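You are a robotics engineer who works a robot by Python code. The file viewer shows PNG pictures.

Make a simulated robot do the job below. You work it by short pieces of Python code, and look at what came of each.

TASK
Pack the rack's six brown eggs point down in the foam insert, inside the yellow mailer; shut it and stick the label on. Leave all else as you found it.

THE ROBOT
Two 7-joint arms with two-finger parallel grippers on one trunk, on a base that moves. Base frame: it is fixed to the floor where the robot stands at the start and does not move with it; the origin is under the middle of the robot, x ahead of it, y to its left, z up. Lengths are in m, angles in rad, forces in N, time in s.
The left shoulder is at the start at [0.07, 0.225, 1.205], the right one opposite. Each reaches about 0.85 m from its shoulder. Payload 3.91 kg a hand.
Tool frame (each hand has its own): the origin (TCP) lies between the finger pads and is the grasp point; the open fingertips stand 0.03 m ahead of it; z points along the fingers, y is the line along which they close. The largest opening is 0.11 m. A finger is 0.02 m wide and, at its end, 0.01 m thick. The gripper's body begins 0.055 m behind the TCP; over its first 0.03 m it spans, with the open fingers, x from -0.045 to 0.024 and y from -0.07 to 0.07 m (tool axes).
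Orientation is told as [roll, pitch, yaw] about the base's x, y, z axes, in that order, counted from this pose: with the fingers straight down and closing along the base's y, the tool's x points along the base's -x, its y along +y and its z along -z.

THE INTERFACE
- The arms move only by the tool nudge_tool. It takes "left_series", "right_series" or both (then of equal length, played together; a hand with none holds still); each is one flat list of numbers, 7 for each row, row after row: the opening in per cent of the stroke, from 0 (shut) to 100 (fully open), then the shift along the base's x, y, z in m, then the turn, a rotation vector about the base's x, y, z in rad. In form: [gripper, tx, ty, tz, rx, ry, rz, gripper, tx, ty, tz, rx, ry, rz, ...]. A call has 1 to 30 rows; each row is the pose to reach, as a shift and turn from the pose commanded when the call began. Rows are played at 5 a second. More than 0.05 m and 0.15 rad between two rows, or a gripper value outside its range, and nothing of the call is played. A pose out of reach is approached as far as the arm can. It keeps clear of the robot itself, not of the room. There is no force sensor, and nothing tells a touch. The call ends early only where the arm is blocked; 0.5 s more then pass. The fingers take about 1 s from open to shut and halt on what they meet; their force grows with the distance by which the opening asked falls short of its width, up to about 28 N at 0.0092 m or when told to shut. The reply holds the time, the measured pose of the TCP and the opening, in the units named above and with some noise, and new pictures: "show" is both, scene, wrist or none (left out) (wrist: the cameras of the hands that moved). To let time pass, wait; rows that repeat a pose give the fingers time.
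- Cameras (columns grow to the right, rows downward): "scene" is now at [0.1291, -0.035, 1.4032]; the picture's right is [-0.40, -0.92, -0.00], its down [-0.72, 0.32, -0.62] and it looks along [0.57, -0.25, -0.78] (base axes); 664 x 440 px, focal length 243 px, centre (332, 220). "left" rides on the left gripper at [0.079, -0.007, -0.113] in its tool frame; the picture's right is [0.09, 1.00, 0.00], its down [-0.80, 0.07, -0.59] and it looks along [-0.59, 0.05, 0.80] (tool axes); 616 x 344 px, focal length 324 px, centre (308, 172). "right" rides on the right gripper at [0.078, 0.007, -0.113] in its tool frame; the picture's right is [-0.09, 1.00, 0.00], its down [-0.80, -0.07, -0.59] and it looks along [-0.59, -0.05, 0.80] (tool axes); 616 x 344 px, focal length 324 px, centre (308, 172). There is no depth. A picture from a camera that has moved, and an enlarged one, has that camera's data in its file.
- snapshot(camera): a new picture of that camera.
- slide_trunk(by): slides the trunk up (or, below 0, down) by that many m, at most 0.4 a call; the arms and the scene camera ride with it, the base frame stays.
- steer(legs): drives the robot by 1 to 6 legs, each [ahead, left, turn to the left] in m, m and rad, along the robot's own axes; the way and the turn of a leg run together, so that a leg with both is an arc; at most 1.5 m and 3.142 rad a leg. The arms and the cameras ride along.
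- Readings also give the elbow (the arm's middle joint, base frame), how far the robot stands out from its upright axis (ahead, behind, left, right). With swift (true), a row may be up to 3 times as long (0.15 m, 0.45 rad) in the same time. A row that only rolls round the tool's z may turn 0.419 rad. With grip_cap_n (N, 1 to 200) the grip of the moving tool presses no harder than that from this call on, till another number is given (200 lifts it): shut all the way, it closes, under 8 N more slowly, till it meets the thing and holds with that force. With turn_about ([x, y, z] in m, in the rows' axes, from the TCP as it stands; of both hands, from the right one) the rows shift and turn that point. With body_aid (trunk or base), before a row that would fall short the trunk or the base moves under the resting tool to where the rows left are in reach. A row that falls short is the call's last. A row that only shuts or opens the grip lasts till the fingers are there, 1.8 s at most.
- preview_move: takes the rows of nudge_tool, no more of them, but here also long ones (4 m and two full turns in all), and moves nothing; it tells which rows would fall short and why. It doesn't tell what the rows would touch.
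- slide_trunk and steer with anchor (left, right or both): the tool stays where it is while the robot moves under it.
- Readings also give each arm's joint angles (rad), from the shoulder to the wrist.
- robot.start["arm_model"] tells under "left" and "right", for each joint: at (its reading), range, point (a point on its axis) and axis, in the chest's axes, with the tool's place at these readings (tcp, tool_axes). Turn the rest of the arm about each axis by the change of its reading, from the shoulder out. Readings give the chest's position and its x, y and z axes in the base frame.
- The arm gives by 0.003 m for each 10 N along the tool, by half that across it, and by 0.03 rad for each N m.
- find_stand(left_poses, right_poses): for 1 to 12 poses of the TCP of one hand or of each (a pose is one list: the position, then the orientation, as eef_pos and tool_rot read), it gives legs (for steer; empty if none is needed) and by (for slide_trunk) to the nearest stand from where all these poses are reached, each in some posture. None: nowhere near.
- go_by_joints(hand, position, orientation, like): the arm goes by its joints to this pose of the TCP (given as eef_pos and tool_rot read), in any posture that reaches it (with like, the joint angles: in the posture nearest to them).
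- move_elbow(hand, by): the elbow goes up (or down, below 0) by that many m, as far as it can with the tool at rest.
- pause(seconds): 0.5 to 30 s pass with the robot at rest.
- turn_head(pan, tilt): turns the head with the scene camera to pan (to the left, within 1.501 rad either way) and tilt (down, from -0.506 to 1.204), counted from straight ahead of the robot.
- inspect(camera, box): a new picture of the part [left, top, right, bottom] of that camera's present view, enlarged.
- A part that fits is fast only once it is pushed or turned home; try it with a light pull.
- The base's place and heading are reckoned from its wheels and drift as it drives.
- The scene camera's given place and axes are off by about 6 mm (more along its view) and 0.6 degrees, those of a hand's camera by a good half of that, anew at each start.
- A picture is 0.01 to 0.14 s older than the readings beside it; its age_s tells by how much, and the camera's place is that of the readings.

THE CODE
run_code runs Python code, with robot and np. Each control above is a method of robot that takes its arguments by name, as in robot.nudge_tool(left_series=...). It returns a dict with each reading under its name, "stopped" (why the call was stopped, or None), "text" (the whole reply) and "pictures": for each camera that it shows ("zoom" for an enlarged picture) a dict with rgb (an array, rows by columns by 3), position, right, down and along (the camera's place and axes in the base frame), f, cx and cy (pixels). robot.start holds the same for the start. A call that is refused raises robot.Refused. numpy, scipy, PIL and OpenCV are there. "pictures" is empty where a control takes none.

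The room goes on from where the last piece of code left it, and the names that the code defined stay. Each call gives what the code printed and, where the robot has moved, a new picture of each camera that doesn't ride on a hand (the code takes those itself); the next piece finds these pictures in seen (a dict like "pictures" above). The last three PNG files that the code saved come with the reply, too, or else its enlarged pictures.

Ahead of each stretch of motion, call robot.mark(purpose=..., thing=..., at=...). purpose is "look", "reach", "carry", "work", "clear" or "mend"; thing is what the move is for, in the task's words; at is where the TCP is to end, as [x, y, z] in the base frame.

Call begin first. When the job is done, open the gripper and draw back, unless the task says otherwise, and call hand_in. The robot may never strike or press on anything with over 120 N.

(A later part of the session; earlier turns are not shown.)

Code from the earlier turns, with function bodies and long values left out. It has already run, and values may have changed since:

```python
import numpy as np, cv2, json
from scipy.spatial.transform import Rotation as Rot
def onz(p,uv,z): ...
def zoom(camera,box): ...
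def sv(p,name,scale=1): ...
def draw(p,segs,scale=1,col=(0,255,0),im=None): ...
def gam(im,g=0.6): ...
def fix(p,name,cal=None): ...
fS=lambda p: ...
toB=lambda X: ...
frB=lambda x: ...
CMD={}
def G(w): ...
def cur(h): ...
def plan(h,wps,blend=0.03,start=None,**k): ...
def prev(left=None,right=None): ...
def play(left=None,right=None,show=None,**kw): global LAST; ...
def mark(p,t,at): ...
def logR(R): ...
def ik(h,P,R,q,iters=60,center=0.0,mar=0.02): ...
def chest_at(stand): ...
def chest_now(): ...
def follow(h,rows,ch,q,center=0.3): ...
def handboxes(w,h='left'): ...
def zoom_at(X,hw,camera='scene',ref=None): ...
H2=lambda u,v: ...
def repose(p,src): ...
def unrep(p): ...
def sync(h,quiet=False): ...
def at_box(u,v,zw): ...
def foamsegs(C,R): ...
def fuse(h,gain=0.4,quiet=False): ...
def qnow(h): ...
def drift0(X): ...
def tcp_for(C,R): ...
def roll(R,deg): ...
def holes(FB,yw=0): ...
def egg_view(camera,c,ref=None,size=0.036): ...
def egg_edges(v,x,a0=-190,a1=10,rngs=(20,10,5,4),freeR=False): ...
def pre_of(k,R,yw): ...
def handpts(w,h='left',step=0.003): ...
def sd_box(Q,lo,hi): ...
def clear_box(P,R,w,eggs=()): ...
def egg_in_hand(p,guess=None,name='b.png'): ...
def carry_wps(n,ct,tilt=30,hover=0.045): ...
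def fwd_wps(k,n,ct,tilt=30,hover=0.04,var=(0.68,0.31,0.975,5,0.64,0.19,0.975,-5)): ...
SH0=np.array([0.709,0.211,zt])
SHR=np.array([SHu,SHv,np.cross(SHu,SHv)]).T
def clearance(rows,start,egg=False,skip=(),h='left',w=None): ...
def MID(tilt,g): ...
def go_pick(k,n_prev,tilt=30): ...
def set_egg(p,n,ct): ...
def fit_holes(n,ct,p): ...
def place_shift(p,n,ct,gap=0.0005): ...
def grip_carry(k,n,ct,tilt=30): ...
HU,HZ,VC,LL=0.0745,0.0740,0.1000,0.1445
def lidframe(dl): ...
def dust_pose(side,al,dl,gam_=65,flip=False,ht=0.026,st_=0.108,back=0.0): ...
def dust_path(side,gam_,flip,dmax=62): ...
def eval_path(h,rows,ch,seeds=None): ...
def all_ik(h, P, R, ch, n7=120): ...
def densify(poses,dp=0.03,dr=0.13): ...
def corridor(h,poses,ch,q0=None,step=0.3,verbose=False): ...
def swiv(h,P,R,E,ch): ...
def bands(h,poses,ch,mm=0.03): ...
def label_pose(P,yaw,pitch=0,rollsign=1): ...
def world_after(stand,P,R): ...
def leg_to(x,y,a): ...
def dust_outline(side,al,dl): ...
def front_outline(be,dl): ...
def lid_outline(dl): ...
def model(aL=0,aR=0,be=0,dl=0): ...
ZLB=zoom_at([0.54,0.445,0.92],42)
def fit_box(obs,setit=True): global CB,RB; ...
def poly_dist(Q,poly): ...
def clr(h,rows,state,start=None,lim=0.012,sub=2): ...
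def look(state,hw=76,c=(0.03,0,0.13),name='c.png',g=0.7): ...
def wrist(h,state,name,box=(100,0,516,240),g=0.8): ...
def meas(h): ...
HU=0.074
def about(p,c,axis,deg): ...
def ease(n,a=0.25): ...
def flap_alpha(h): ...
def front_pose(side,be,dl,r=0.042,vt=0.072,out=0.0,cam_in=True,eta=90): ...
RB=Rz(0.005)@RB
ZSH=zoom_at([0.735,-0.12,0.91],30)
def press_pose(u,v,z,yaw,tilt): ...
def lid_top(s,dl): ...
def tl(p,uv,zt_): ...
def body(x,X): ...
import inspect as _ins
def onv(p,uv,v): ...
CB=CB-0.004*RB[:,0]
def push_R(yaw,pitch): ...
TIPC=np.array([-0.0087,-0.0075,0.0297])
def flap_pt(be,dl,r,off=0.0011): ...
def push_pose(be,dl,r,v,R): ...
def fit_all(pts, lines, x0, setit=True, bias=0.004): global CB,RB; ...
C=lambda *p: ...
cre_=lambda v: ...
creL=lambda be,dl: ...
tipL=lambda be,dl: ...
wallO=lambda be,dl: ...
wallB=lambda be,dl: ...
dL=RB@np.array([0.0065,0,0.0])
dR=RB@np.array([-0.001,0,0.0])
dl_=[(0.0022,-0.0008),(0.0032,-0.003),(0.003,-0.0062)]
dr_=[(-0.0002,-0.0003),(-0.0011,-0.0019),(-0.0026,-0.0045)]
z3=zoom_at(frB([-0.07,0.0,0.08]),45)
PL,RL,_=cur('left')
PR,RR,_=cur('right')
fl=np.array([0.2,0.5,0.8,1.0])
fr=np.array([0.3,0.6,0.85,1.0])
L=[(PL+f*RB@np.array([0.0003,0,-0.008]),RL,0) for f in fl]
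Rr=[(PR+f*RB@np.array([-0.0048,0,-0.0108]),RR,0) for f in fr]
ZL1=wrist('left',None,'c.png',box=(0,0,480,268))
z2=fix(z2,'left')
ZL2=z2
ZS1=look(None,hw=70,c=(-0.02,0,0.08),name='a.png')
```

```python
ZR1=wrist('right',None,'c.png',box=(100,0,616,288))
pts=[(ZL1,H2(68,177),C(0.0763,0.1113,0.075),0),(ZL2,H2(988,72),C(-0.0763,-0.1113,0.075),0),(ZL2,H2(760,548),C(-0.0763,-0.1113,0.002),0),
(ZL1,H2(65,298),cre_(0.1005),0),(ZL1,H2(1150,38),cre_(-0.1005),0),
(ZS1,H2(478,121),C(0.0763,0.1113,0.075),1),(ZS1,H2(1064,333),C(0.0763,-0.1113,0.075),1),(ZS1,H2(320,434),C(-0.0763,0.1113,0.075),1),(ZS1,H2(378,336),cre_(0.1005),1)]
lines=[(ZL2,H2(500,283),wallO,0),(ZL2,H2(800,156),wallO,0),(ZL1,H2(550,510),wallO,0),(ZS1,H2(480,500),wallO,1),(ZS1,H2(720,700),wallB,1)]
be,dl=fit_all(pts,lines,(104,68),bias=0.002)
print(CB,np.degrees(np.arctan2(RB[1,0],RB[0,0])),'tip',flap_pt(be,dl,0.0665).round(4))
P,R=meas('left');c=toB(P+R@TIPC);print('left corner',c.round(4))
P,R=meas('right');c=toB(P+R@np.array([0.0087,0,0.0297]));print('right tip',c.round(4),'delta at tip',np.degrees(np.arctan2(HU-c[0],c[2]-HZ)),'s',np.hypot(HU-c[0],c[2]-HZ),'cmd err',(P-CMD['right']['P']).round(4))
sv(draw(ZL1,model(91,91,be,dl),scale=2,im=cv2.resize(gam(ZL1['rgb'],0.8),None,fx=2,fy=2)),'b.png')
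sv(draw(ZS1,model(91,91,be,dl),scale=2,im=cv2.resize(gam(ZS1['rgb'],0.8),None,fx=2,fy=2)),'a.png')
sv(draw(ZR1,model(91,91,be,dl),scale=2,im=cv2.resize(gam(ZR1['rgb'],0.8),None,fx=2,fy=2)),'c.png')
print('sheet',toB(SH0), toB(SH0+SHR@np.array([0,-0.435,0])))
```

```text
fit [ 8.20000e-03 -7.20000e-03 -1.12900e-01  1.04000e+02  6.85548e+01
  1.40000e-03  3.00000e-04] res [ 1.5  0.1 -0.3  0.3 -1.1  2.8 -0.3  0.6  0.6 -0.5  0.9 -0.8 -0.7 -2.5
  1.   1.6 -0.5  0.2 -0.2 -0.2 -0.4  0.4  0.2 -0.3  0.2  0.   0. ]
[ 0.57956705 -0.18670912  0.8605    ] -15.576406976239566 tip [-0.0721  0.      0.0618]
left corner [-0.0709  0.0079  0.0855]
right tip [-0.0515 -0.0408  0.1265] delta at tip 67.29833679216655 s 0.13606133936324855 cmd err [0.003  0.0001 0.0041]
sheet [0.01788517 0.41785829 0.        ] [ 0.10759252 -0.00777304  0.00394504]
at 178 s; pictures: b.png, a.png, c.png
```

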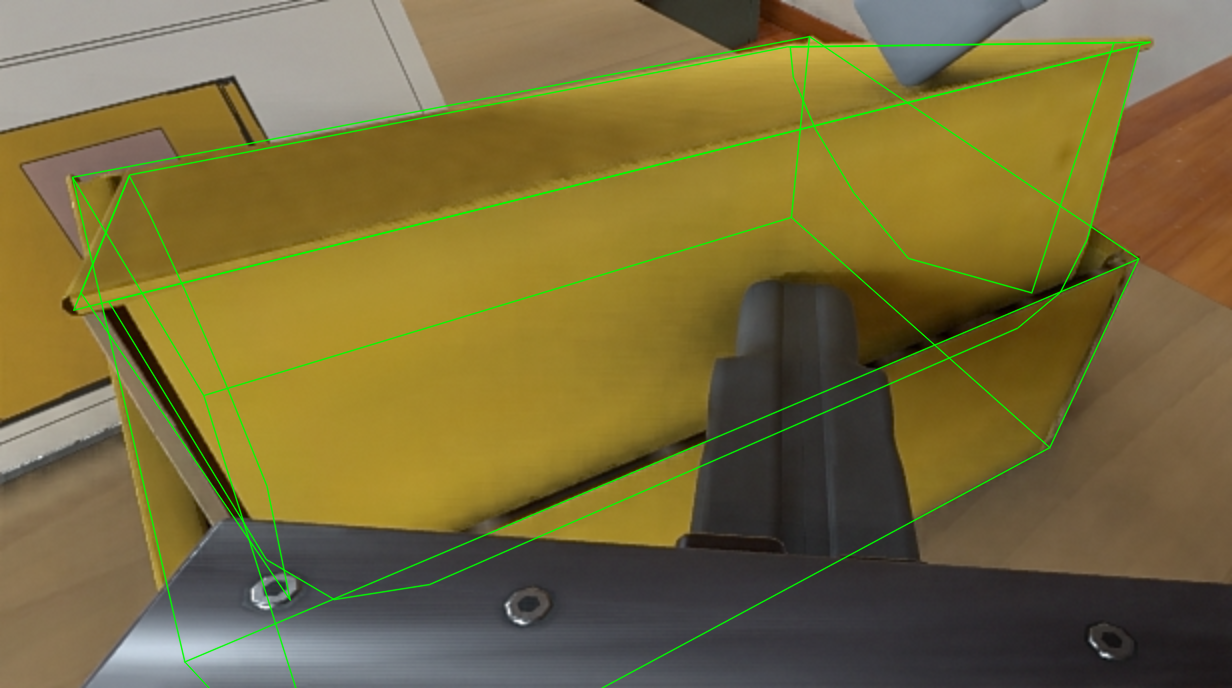

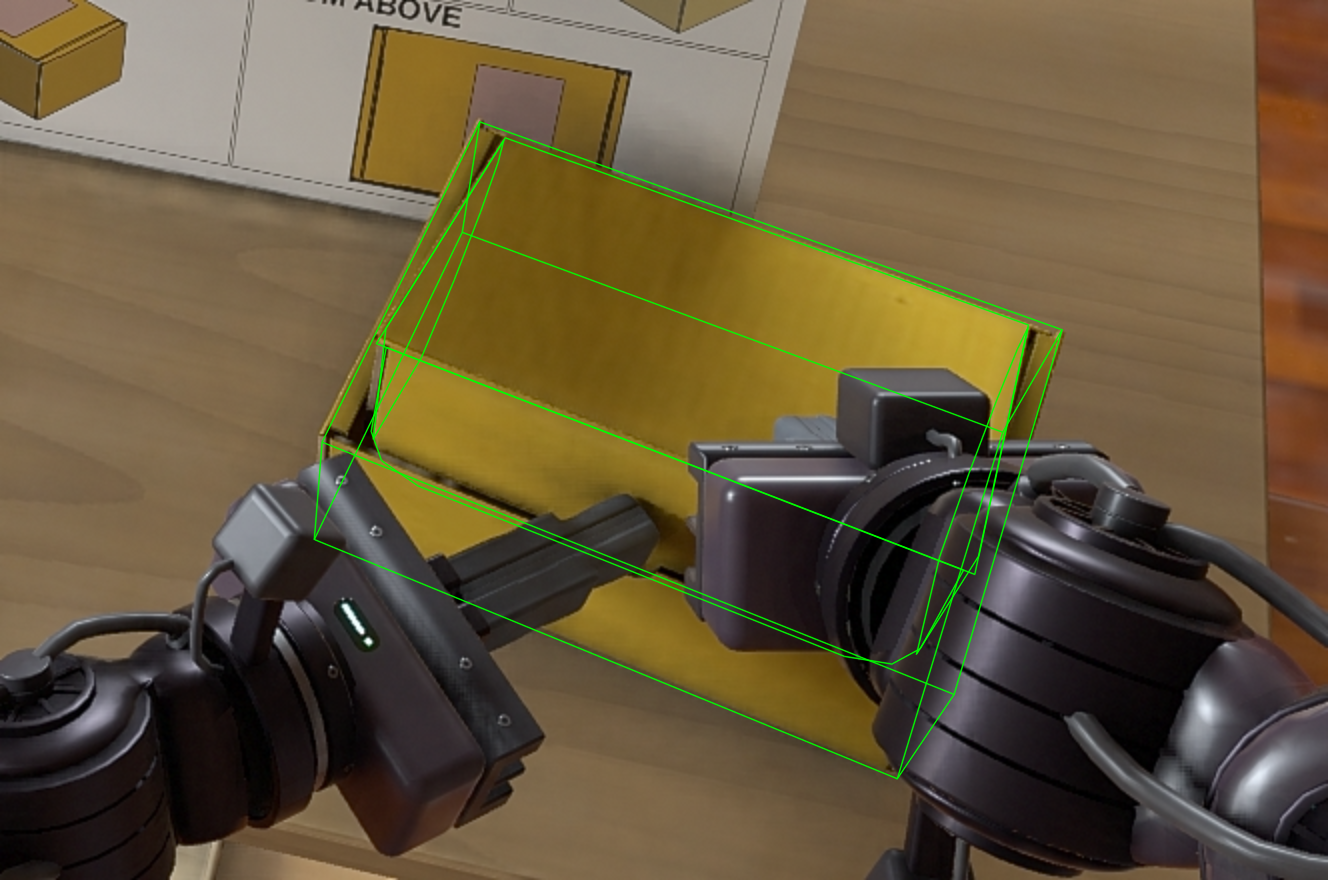

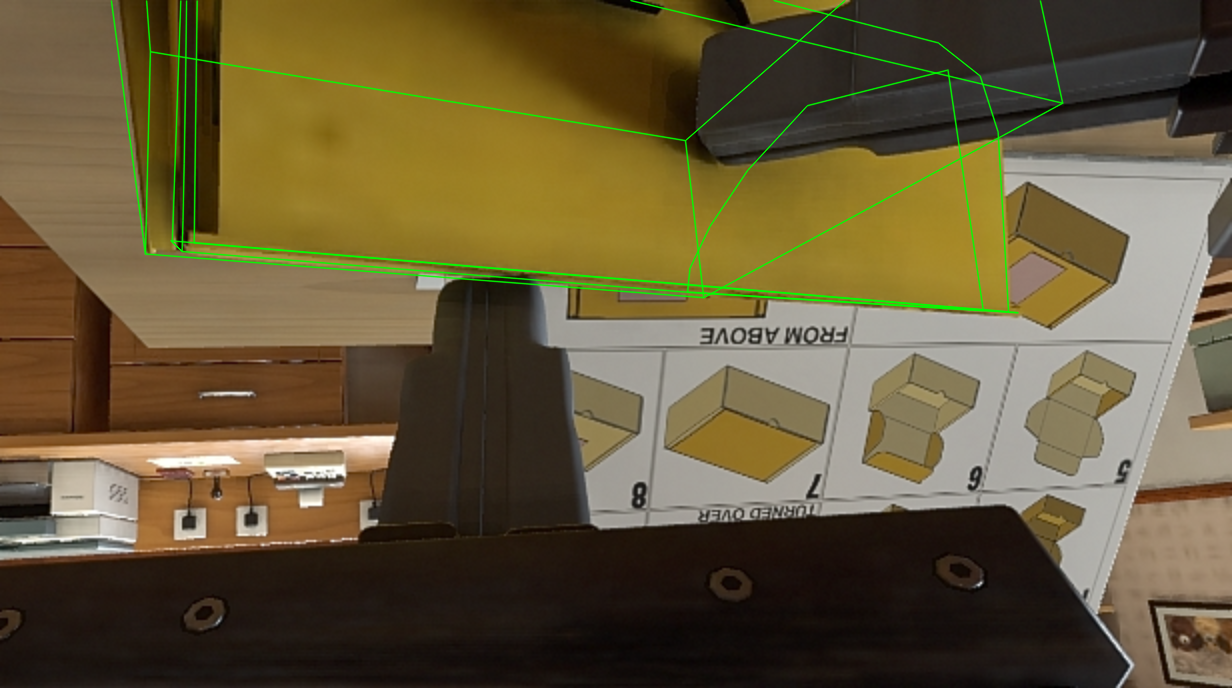

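```python
print(type(ZLB),ZLB['position'])
p=ZLB if 'fixed' in ZLB else ZLB
print([k for k in ZLB if k!='rgb'])
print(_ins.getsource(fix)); print(fS)
sv(cv2.resize(gam(ZLB['rgb'],0.8),None,fx=2,fy=2),'a.png')
z=zoom_at(np.array([0.54,0.44,0.934]),32);sv(cv2.resize(gam(z['rgb'],0.8),None,fx=2,fy=2),'b.png');ZLB2=fS(z)
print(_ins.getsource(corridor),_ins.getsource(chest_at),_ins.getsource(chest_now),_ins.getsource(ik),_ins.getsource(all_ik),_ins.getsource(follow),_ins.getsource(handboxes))
```

```text
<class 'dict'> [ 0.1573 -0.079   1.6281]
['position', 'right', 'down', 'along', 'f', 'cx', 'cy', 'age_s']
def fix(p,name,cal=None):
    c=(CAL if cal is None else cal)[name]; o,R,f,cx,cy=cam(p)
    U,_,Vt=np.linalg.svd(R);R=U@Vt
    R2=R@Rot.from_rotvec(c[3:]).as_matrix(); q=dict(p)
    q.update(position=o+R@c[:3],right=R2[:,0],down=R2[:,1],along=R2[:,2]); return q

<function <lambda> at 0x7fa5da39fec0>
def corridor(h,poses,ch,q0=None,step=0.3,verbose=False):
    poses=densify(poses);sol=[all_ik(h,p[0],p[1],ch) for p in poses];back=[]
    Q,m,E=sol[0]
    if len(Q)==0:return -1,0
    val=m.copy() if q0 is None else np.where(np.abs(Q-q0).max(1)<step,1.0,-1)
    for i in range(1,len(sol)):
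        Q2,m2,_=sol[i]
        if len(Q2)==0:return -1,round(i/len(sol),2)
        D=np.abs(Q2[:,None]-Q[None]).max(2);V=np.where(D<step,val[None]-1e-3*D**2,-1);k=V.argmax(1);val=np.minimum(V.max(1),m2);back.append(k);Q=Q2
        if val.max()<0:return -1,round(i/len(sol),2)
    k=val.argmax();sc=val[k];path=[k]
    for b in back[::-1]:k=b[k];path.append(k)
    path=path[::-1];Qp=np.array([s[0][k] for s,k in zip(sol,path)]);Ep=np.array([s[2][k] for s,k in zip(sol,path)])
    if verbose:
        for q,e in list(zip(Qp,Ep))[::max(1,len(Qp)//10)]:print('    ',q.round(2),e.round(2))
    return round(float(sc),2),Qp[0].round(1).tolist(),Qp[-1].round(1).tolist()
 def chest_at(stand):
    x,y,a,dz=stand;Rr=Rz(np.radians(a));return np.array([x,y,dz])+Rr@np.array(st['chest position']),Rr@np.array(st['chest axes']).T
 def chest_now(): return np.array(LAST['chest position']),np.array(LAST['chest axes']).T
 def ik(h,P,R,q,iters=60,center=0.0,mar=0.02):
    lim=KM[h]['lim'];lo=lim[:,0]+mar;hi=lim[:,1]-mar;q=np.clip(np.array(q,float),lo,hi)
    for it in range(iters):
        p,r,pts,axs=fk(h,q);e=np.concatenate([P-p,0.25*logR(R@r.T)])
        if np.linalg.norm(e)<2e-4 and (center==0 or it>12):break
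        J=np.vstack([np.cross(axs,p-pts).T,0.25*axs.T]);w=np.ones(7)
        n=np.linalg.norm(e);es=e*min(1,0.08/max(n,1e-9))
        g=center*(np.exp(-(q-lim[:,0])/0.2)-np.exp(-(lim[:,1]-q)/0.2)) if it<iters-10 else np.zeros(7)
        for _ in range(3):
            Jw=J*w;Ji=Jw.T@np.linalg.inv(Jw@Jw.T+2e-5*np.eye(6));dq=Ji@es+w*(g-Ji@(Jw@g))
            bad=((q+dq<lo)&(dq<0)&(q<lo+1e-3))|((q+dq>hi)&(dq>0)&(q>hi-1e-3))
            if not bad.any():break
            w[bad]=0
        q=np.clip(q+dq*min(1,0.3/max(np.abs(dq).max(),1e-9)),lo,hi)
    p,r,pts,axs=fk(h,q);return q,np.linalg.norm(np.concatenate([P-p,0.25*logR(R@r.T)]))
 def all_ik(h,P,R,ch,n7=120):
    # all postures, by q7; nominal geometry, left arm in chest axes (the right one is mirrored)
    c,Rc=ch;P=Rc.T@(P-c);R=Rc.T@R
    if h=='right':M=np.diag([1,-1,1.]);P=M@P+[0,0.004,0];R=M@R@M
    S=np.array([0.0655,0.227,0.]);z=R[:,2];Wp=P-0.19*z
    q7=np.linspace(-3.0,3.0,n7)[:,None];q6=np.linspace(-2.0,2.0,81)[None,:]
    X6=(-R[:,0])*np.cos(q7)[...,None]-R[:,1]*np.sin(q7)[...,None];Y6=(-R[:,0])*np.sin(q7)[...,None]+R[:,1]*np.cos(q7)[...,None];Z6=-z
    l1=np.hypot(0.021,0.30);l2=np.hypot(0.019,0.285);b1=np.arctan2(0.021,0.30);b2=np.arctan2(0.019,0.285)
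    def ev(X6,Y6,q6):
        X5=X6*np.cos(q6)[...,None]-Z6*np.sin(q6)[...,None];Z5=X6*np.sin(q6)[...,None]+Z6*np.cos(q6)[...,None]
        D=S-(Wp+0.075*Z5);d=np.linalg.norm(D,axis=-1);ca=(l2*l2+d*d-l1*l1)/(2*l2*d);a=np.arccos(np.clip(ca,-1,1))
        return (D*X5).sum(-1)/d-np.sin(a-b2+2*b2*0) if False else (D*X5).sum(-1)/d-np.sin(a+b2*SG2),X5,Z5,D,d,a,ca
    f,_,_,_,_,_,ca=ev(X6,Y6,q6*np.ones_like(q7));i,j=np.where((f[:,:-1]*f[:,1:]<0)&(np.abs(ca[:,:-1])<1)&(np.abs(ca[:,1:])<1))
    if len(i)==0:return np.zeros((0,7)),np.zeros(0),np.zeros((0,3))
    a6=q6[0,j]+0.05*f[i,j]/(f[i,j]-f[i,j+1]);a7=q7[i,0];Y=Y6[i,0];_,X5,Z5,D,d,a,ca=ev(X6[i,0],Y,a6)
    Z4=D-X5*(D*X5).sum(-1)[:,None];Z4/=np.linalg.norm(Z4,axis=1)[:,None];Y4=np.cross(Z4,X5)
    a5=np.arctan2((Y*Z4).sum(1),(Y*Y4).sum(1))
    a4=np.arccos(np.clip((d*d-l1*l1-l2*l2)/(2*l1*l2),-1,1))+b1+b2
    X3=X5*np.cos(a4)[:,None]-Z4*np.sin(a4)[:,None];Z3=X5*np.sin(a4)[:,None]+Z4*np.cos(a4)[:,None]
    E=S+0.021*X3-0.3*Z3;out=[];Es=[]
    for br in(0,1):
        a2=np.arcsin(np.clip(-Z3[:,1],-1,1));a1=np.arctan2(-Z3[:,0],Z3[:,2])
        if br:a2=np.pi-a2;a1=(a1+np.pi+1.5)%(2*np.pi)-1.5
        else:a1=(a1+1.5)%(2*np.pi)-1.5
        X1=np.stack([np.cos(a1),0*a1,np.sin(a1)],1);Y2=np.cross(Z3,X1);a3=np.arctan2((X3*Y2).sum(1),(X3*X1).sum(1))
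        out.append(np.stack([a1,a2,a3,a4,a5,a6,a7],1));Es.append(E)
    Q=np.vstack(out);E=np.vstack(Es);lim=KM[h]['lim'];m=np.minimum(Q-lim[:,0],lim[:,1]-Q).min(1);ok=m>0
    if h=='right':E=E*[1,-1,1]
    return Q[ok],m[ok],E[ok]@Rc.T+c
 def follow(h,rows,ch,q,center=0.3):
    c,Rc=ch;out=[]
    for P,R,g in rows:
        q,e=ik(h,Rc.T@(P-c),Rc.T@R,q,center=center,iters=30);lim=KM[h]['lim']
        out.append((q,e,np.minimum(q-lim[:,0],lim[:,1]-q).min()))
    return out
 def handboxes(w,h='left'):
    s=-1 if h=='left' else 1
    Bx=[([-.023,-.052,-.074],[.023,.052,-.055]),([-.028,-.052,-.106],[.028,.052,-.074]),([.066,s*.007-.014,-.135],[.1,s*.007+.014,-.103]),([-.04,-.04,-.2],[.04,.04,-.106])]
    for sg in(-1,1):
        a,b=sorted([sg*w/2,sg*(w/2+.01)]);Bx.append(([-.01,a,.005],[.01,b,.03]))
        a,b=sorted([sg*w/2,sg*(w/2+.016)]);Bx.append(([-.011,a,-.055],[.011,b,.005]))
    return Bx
at 178 s; pictures: a.png, b.png
```

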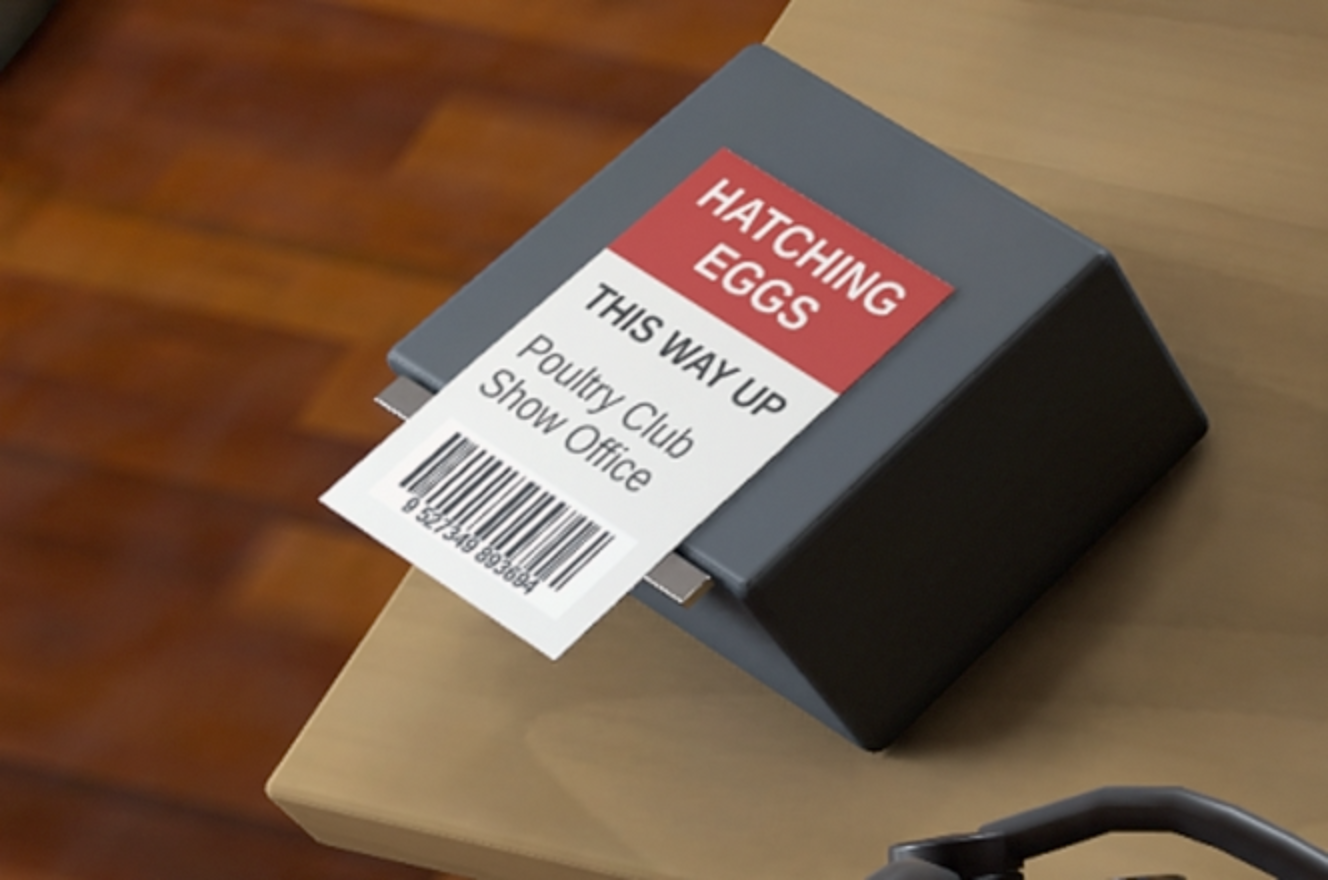

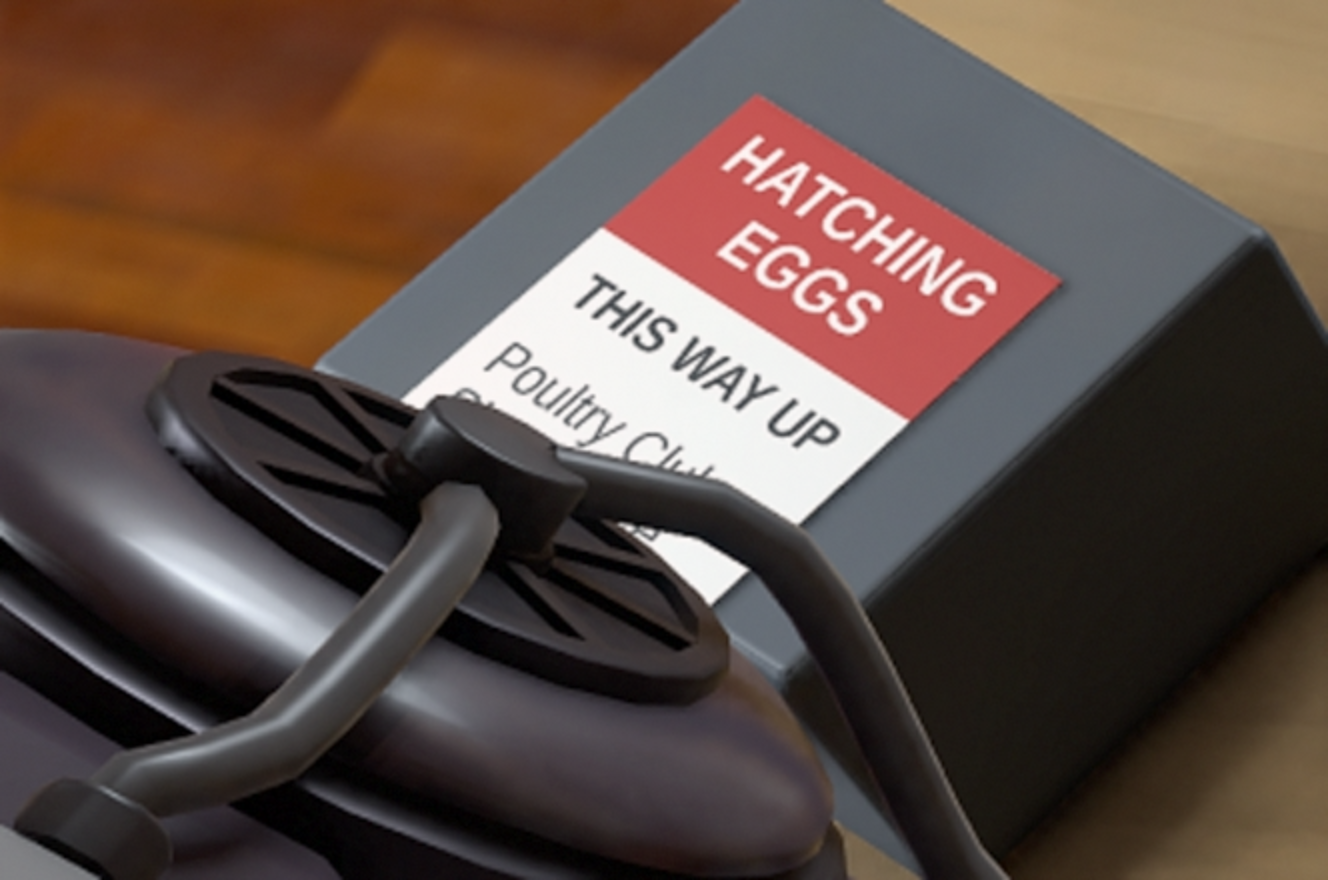

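```python
pB=fS(ZLB)
LCo=np.array([onz(pB,H2(*uv),0.9345) for uv in[(724,147),(955,286),(556,661),(318,499)]]);print(LCo.round(4))
print([np.linalg.norm(LCo[i]-LCo[(i+1)%4]).round(4) for i in range(4)])
print([onz(ZLB2,H2(*uv),0.9345).round(4) for uv in[(755,94),(1062,280)]])
near=(LCo[2]+LCo[3])/2;far=(LCo[0]+LCo[1])/2;la=(far-near)/np.linalg.norm(far-near);lyaw=np.degrees(np.arctan2(la[1],la[0]));print(near,far,lyaw)
print('bar',[onz(pB,H2(*uv),0.930).round(4) for uv in[(375,400),(683,602),(711,580)]],[(onz(pB,H2(*uv),0.930)-near)@la for uv in[(375,400),(683,602),(711,580)]])
byaw=np.degrees(np.arctan2(RB[1,0],RB[0,0]))
PL,RL,_=cur('left');c0,Rc0=chest_now()
for dz in(-0.10,-0.13,-0.17,-0.22):
  ch=(c0+[0,0,dz],Rc0)
  for rs in(1,-1):
    g_=label_pose(near-0.012*la,lyaw,0,rs);pre_=label_pose(near-0.07*la,lyaw,0,rs)
    up_=label_pose(near-0.04*la+[0,0,0.04],lyaw,0,rs)
    mid=label_pose([0.45,0.1,1.0],-20,4,rs)
    pl_=label_pose(frB([-0.070,-0.02,0.093]),byaw,8,rs)
    s0=(PL+[0,0,dz],RL,0);s1=(frB([-0.17,0.09,0.15])+[0,0,dz],RL,0)
    print(dz,rs,'in',corridor('left',[s0,s1,pre_,g_],ch,q0=qnow('left')),'carry',corridor('left',[g_,up_,mid,pl_],ch))
```

```text
[[0.6113 0.4569 0.9345]
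 [0.5823 0.3876 0.9345]
 [0.4762 0.4309 0.9345]
 [0.5061 0.5012 0.9345]]
[np.float64(0.0752), np.float64(0.1145), np.float64(0.0764), np.float64(0.1141)]
[array([0.6111, 0.4569, 0.9345]), array([0.5816, 0.3869, 0.9345])]
[0.49117387 0.46604184 0.9345    ] [0.59677354 0.42223292 0.9345    ] -22.5315317218435
bar [array([0.5348, 0.5056, 0.93  ]), array([0.4964, 0.414 , 0.93  ]), array([0.5026, 0.4105, 0.93  ])] [np.float64(0.025145490273263016), np.float64(0.024807953094283405), np.float64(0.03184179187210031)]
-0.1 1 in (0.49, [0.6, 0.6, -1.8, 1.4, 0.7, 0.0, -2.2], [-0.5, 0.9, -0.1, 0.9, 0.6, 1.1, -0.2]) carry (0.36, [-0.4, 0.8, 0.4, 0.9, -0.7, 1.1, -1.3], [-0.2, -0.0, -0.8, 1.6, 0.6, 0.0, -1.6])
-0.1 -1 in (0.16, [0.6, 0.6, -1.8, 1.4, 0.7, 0.0, -2.2], [-0.1, 0.9, -0.6, 0.5, 1.3, 1.0, -2.8]) carry (0.37, [-0.4, 0.8, 0.5, 0.9, -0.7, 1.1, 1.8], [-0.1, -0.0, -0.8, 1.6, 0.7, 0.0, 1.5])
-0.13 1 in (0.47, [0.6, 0.6, -1.8, 1.4, 0.7, 0.0, -2.2], [-0.5, 0.8, 0.6, 1.0, -0.8, 1.0, -1.3]) carry (0.28, [-0.5, 0.8, 0.6, 1.0, -0.8, 1.0, -1.3], [-0.3, -0.1, -0.7, 1.7, 0.5, 0.0, -1.8])
-0.13 -1 in (0.15, [0.6, 0.6, -1.8, 1.4, 0.7, 0.0, -2.2], [-0.3, 1.1, -0.6, 0.8, 1.2, 0.8, -2.8]) carry (0.27, [-0.5, 0.8, 0.6, 1.0, -0.7, 1.0, 1.9], [-0.2, -0.1, -0.7, 1.7, 0.6, -0.0, 1.4])
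-0.17 1 in (0.46, [0.6, 0.6, -1.8, 1.4, 0.7, 0.0, -2.2], [-0.5, 0.7, 0.8, 1.2, -0.8, 0.9, -1.2]) carry (0.16, [-0.5, 0.7, 0.8, 1.2, -0.8, 0.9, -1.2], [-0.3, -0.2, -0.6, 1.8, 0.4, -0.0, -1.9])
-0.17 -1 in (0.11, [0.6, 0.6, -1.8, 1.4, 0.7, 0.0, -2.2], [-0.5, 1.2, -0.5, 1.0, 1.3, 0.7, -2.8]) carry (0.16, [-0.5, 0.7, 0.8, 1.1, -0.9, 0.9, 1.9], [-0.4, -0.2, -0.6, 1.8, 0.4, -0.0, 1.2])
-0.22 1 in (0.42, [0.6, 0.6, -1.8, 1.4, 0.7, 0.0, -2.2], [-0.6, 0.7, 0.9, 1.3, -0.9, 0.8, -1.1]) carry (0.02, [-0.6, 0.7, 0.9, 1.3, -0.9, 0.8, -1.1], [-0.5, -0.4, -0.6, 1.9, 0.3, -0.1, -2.1])
-0.22 -1 in (-1, 0.54) carry (0.02, [-0.6, 0.7, 0.9, 1.3, -0.9, 0.8, 2.0], [-0.4, -0.3, -0.6, 1.9, 0.4, -0.1, 1.0])
at 178 s; pictures: none, as the robot has not moved
```

```python
PL,RL,_=cur('left');PR,RR,_=cur('right')
TIPR=np.array([0.0087,0,0.0297])
Pm,Rm=meas('right');c=toB(Pm+Rm@TIPR);s=np.hypot(HU-c[0],c[2]-HZ);d0=np.degrees(np.arctan2(HU-c[0],c[2]-HZ));print(c,s,d0)
zend=0.0745
d1=np.degrees(np.arccos((zend-HZ)/s))
ds=d0+(d1-d0)*ease(13)
Rr=[cur('right')]+[(PR+RB@(np.array([HU-s*np.sin(np.radians(d)),c[1],HZ+s*np.cos(np.radians(d))])-c),RR,0) for d in ds]
pre_=label_pose(near-0.075*la+[0,0,0.10],lyaw,0,1)
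w1=(PL+RB@np.array([-0.04,0.02,0.012]),RL,0)
Rmid=Rot.from_rotvec(0.25*logR(pre_[1]@RL.T)).as_matrix()@RL
w2=(np.array([0.425,0.02,1.02]),Rmid,G(0.005))
L=plan('left',[w1,w2,(pre_[0],pre_[1],G(0.03))],blend=[0.02,0.07],v=0.22,v0=0.05,v1=0.05)
print(len(L),len(Rr))
clr('left',L,(91,91,104,68),lim=0.03);clr('right',Rr[1:],[(91,91,95,d+0.6) for d in ds],lim=0.03,sub=1)
t=prev(L,Rr)
if 'every row' in t:
    mark('work','lid of the mailer',Rr[-1][0])
    play(left=L,right=Rr)
    Pm,Rm=meas('right');print('right tip',toB(Pm+Rm@TIPR).round(4))
    ZS1=look(None,hw=70,c=(-0.02,0,0.06),name='a.png')
    ZR1=wrist('right',None,'c.png',box=(100,0,616,288))
```

```text
[-0.05152024 -0.04077447  0.12651054] 0.13606133936324855 67.29833679216655
18 14
clear left {'body': (13.3, 0), 'front': (6.2, 0), 'lid': (21.9, 0)}
clear right {'body': (-5.8, 12), 'front': (-1.5, 7), 'lid': (-1.5, 1)}
PREVIEW every row is in reach
left pos [0.4219 0.495  1.0365] err mm [0.  0.2 2. ] rot err [ 0.002  0.002 -0.005] w 0.0302 q [-0.4   0.88 -0.2   0.65  1.07  1.22  0.17] elb [0.1  0.36 1.25]
right pos [ 0.4918 -0.2107  0.9615] err mm [-0.5  1.1  2.8] rot err [ 0.005 -0.007 -0.002] w 0.0 q [ 0.53  0.69 -1.37  1.76  0.05 -0.84  1.14] elb [ 0.17 -0.51  1.23]
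t 183.1 stopped None
right tip [-0.0657 -0.0412  0.0721]
at 183 s; pictures: scene, a.png, c.png
```

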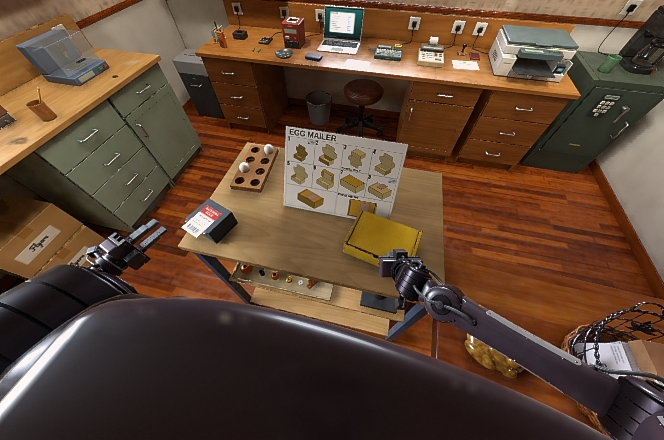

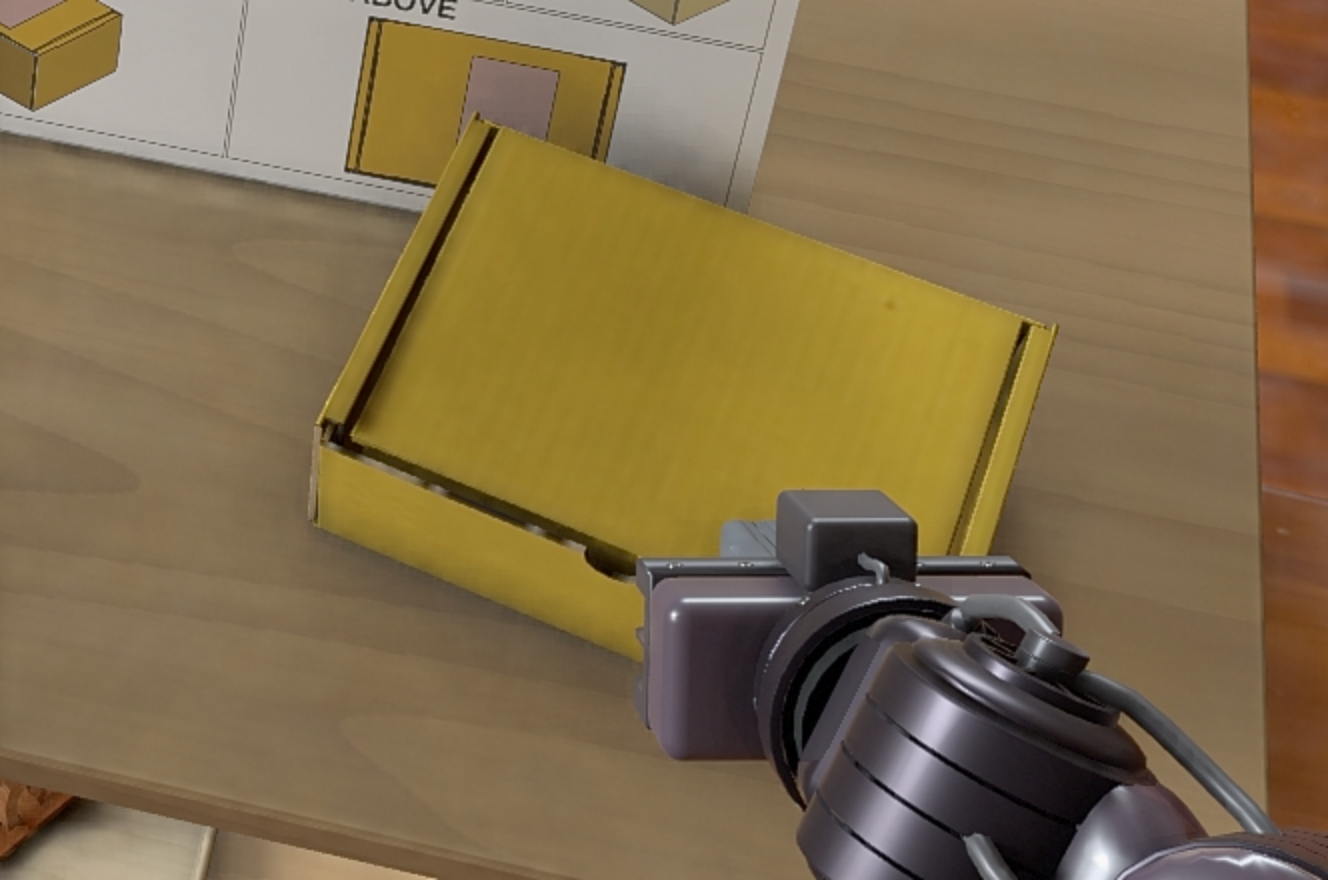

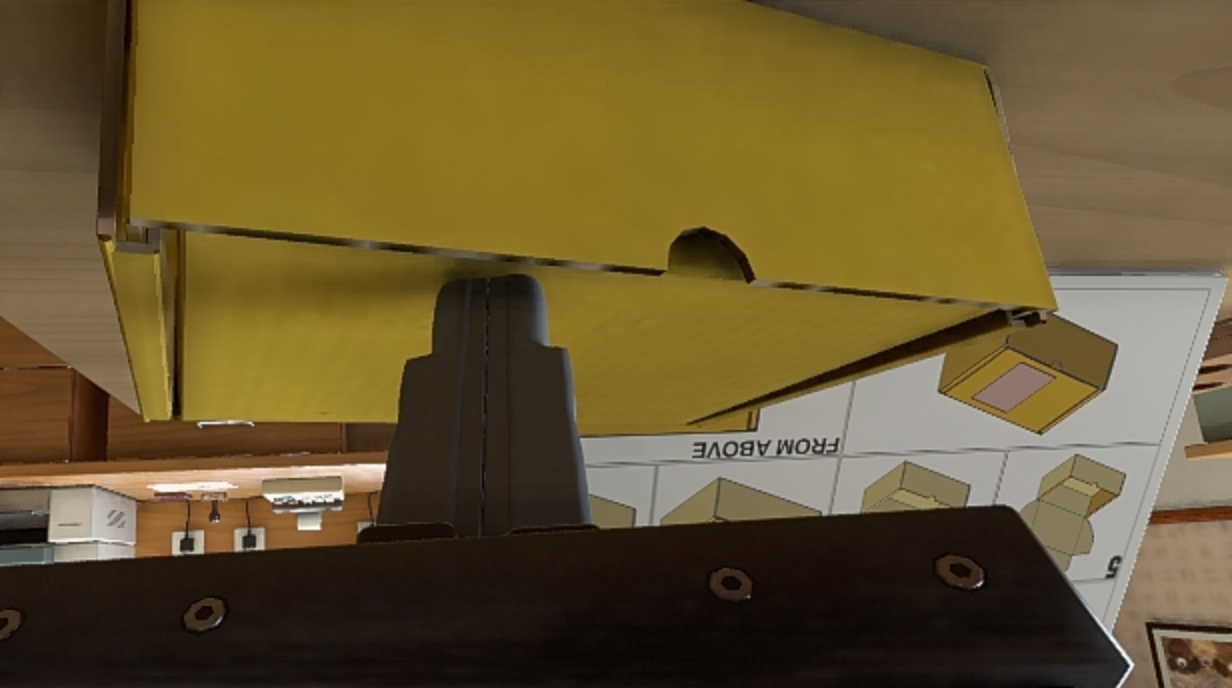

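```python
PR,RR,_=cur('right')
c0,Rc0=chest_now()
for yw,tl_ in((byaw,12),(byaw,20),(byaw+10,15)):
    hov=press_pose(0.038,-0.02,0.135,yw,tl_)+(0,)
    w1=(PR+[0,0,0.03],RR,0)
    rows=plan('right',[w1,hov],blend=0.02,v=0.15,v0=0.04,v1=0.04)
    wipe=[hov]+[press_pose(u,-0.02,0.074,yw,tl_)+(0,) for u in(0.05,0,-0.055)]
    print(yw,tl_,corridor('right',[cur('right'),w1,hov],(c0,Rc0),q0=qnow('right')),corridor('right',wipe,(c0-[0,0,0.1],Rc0)))
    prev(None,rows)
hov=press_pose(0.038,-0.02,0.135,byaw,15)+(G(0.03),)
rows=plan('right',[w1,hov],blend=0.02,v=0.15,v0=0.04,v1=0.04)
print(toB(hov[0]),len(rows));clr('right',rows[1:],(91,91,90,90),start=rows[0],lim=0.08)
```

```text
-15.576406976239566 12 (0.39, [0.8, 0.7, -1.6, 1.7, -0.0, -0.8, 1.4], [0.7, -0.0, -0.4, 1.0, -1.0, -1.4, 1.5]) (0.23, [0.6, -0.1, -0.4, 1.4, -0.0, -1.8, 0.5], [0.3, -0.1, -0.4, 1.6, -0.3, -1.7, 0.9])
PREVIEW every row is in reach
-15.576406976239566 20 (0.51, [0.8, 0.7, -1.6, 1.7, -0.0, -0.8, 1.4], [0.6, 0.1, -0.6, 1.2, -0.9, -1.3, 1.6]) (0.32, [0.5, -0.0, -0.5, 1.5, 0.0, -1.7, 0.6], [0.3, 0.1, -0.7, 1.7, 0.3, -1.6, 0.5])
PREVIEW every row is in reach
-5.576406976239566 15 (0.43, [0.8, 0.7, -1.6, 1.7, -0.0, -0.8, 1.4], [0.7, 0.0, -0.4, 1.1, -1.0, -1.3, 1.4]) (0.28, [0.5, -0.1, -0.4, 1.4, 0.0, -1.7, 0.3], [0.3, 0.0, -0.6, 1.7, 0.4, -1.7, 0.2])
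PREVIEW every row is in reach
[ 0.03865867 -0.02        0.16592419] 7
clear right {'body': (20.1, 0), 'dR': (51.9, 0), 'front': (21.9, 0), 'lid': (19.6, 0)}
at 183 s; pictures: scene
```

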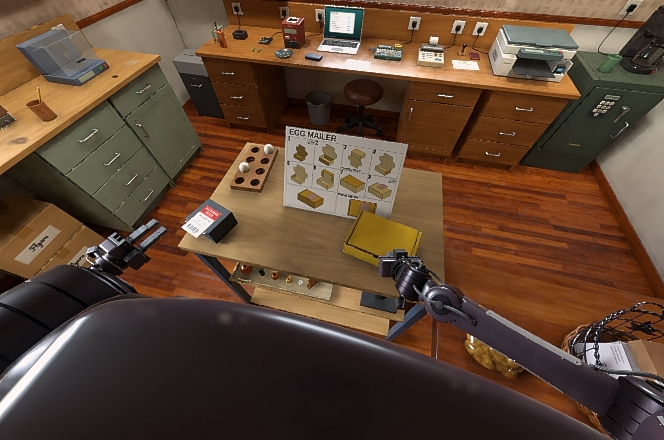

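```python
PR,RR,_=cur('right')
hov=press_pose(0.038,-0.02,0.135,byaw,20)+(0,)
rows=plan('right',[(PR+[0,0,0.03],RR,0),hov],blend=0.02,v=0.15,v0=0.04,v1=0.04)
mark('clear','lid of the mailer',hov[0])
play(right=rows)
ZS1=look(None,hw=52,c=(0.0,0,0.05),name='a.png')
ZR1=wrist('right',None,'c.png',box=(0,0,616,344))
```

```text
right pos [ 0.6094 -0.2145  1.0272] err mm [0.6 1.1 0.8] rot err [ 0.003 -0.003 -0.001] w 0.0 q [ 0.59  0.09 -0.55  1.24 -0.86 -1.35  1.49] elb [ 0.24 -0.36  1.2 ]
t 185.0 stopped None
at 185 s; pictures: scene, a.png, c.png
```

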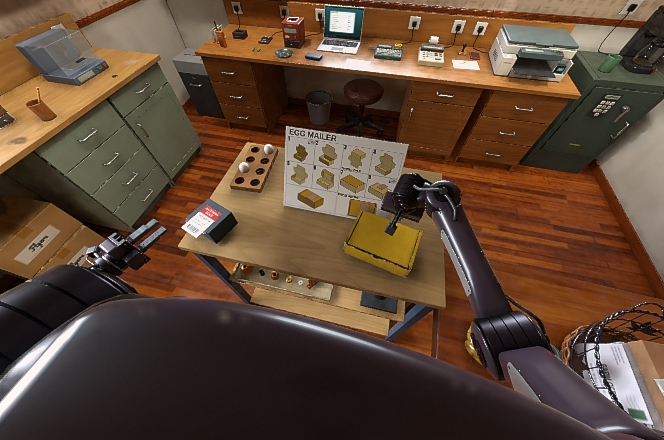

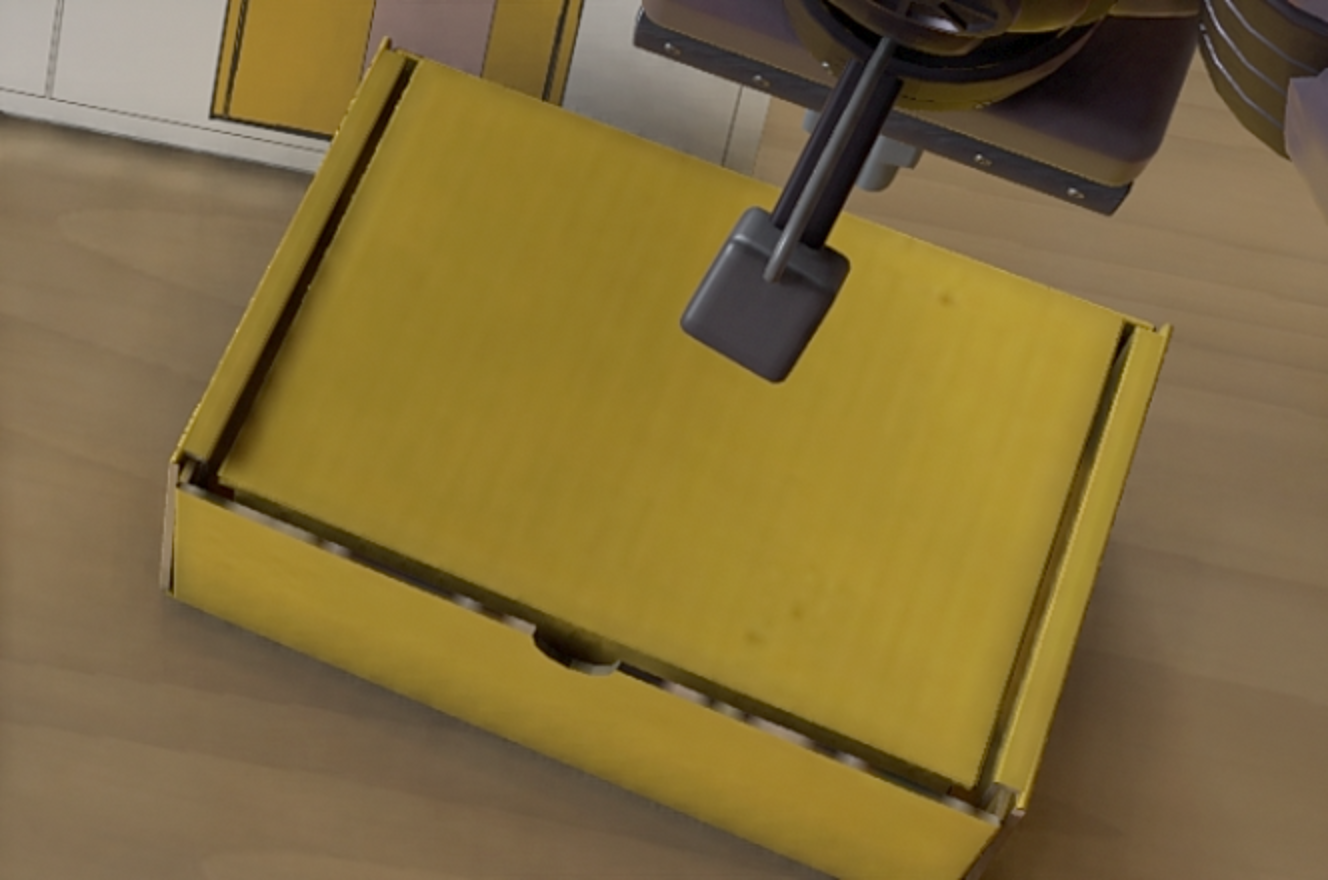

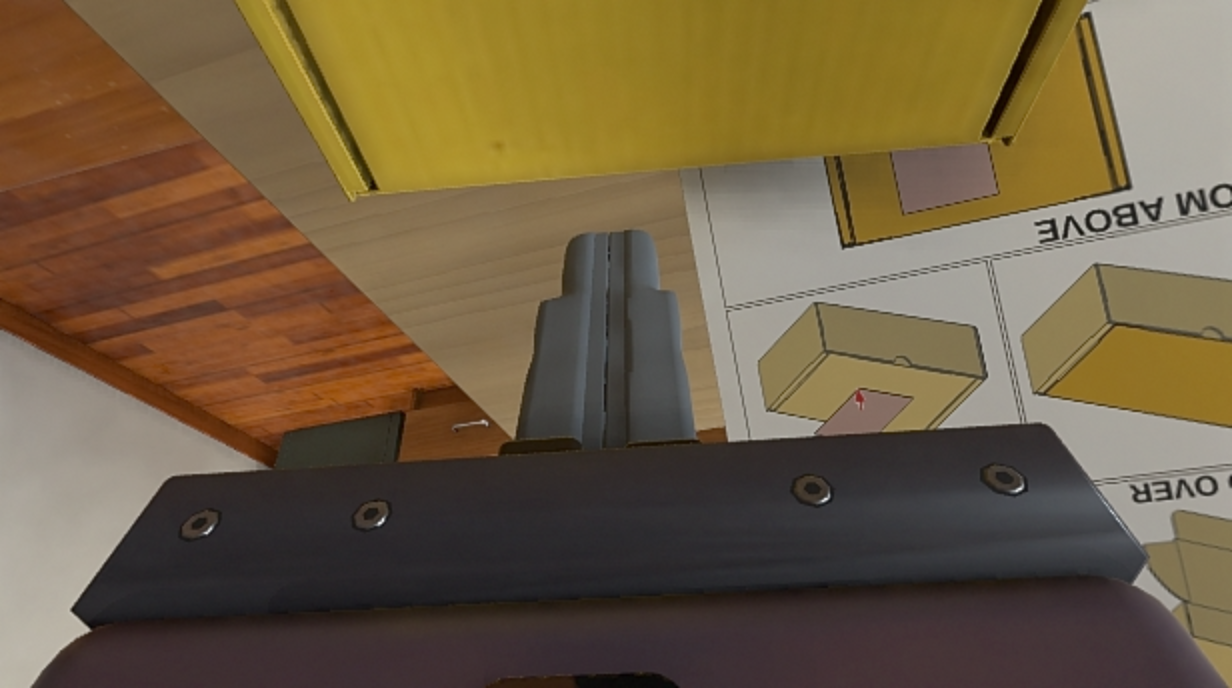

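```python
z=zoom('scene',[330,160,420,220]);sv(cv2.resize(gam(z['rgb'],0.8),None,fx=2,fy=2),'a.png')
z=zoom('right',[355,110,515,230]);sv(cv2.resize(gam(z['rgb'],0.7)[::-1,::-1],None,fx=2,fy=2),'b.png')
try:
    sv(cv2.resize(gam(ZSH['rgb'],0.8),None,fx=2,fy=2),'c.png')
except Exception as e: print(e)
pts=[(ZR1,H2(351,199),C(0.0763,-0.1113,0.075),0),(ZR1,H2(1010,144),C(0.0763,0.1113,0.075),0),
(ZS1,H2(385,40),C(0.0763,0.1113,0.075),1),(ZS1,H2(1173,327),C(0.0763,-0.1113,0.075),1),(ZS1,H2(170,461),C(-0.0763,0.1113,0.075),1),(ZS1,H2(1027,810),C(-0.0763,-0.1113,0.075),1),(ZS1,H2(161,585),C(-0.0763,0.1113,0.002),1),
(ZS1,H2(218,478),cre_(0.1005),1),(ZS1,H2(979,788),cre_(-0.1005),1)]
be,dl=fit_all(pts,[],(90,91),bias=0.002)
print(CB,np.degrees(np.arctan2(RB[1,0],RB[0,0])))
```

```text
fit [-9.00000e-04  1.50000e-03 -7.30000e-03  9.00000e+01  9.18824e+01
  2.00000e-03 -9.00000e-04] res [-0.6 -0.1  0.3  0.5  1.1 -1.1 -0.5 -1.5  1.   1.1 -1.2  0.3  0.3  2.3
 -0.2 -0.1 -0.4 -0.2 -0.  -0.4  0.   0. ]
[ 0.57870418 -0.18525328  0.8605    ] -15.992201970290829
at 185 s; pictures: a.png, b.png, c.png
```

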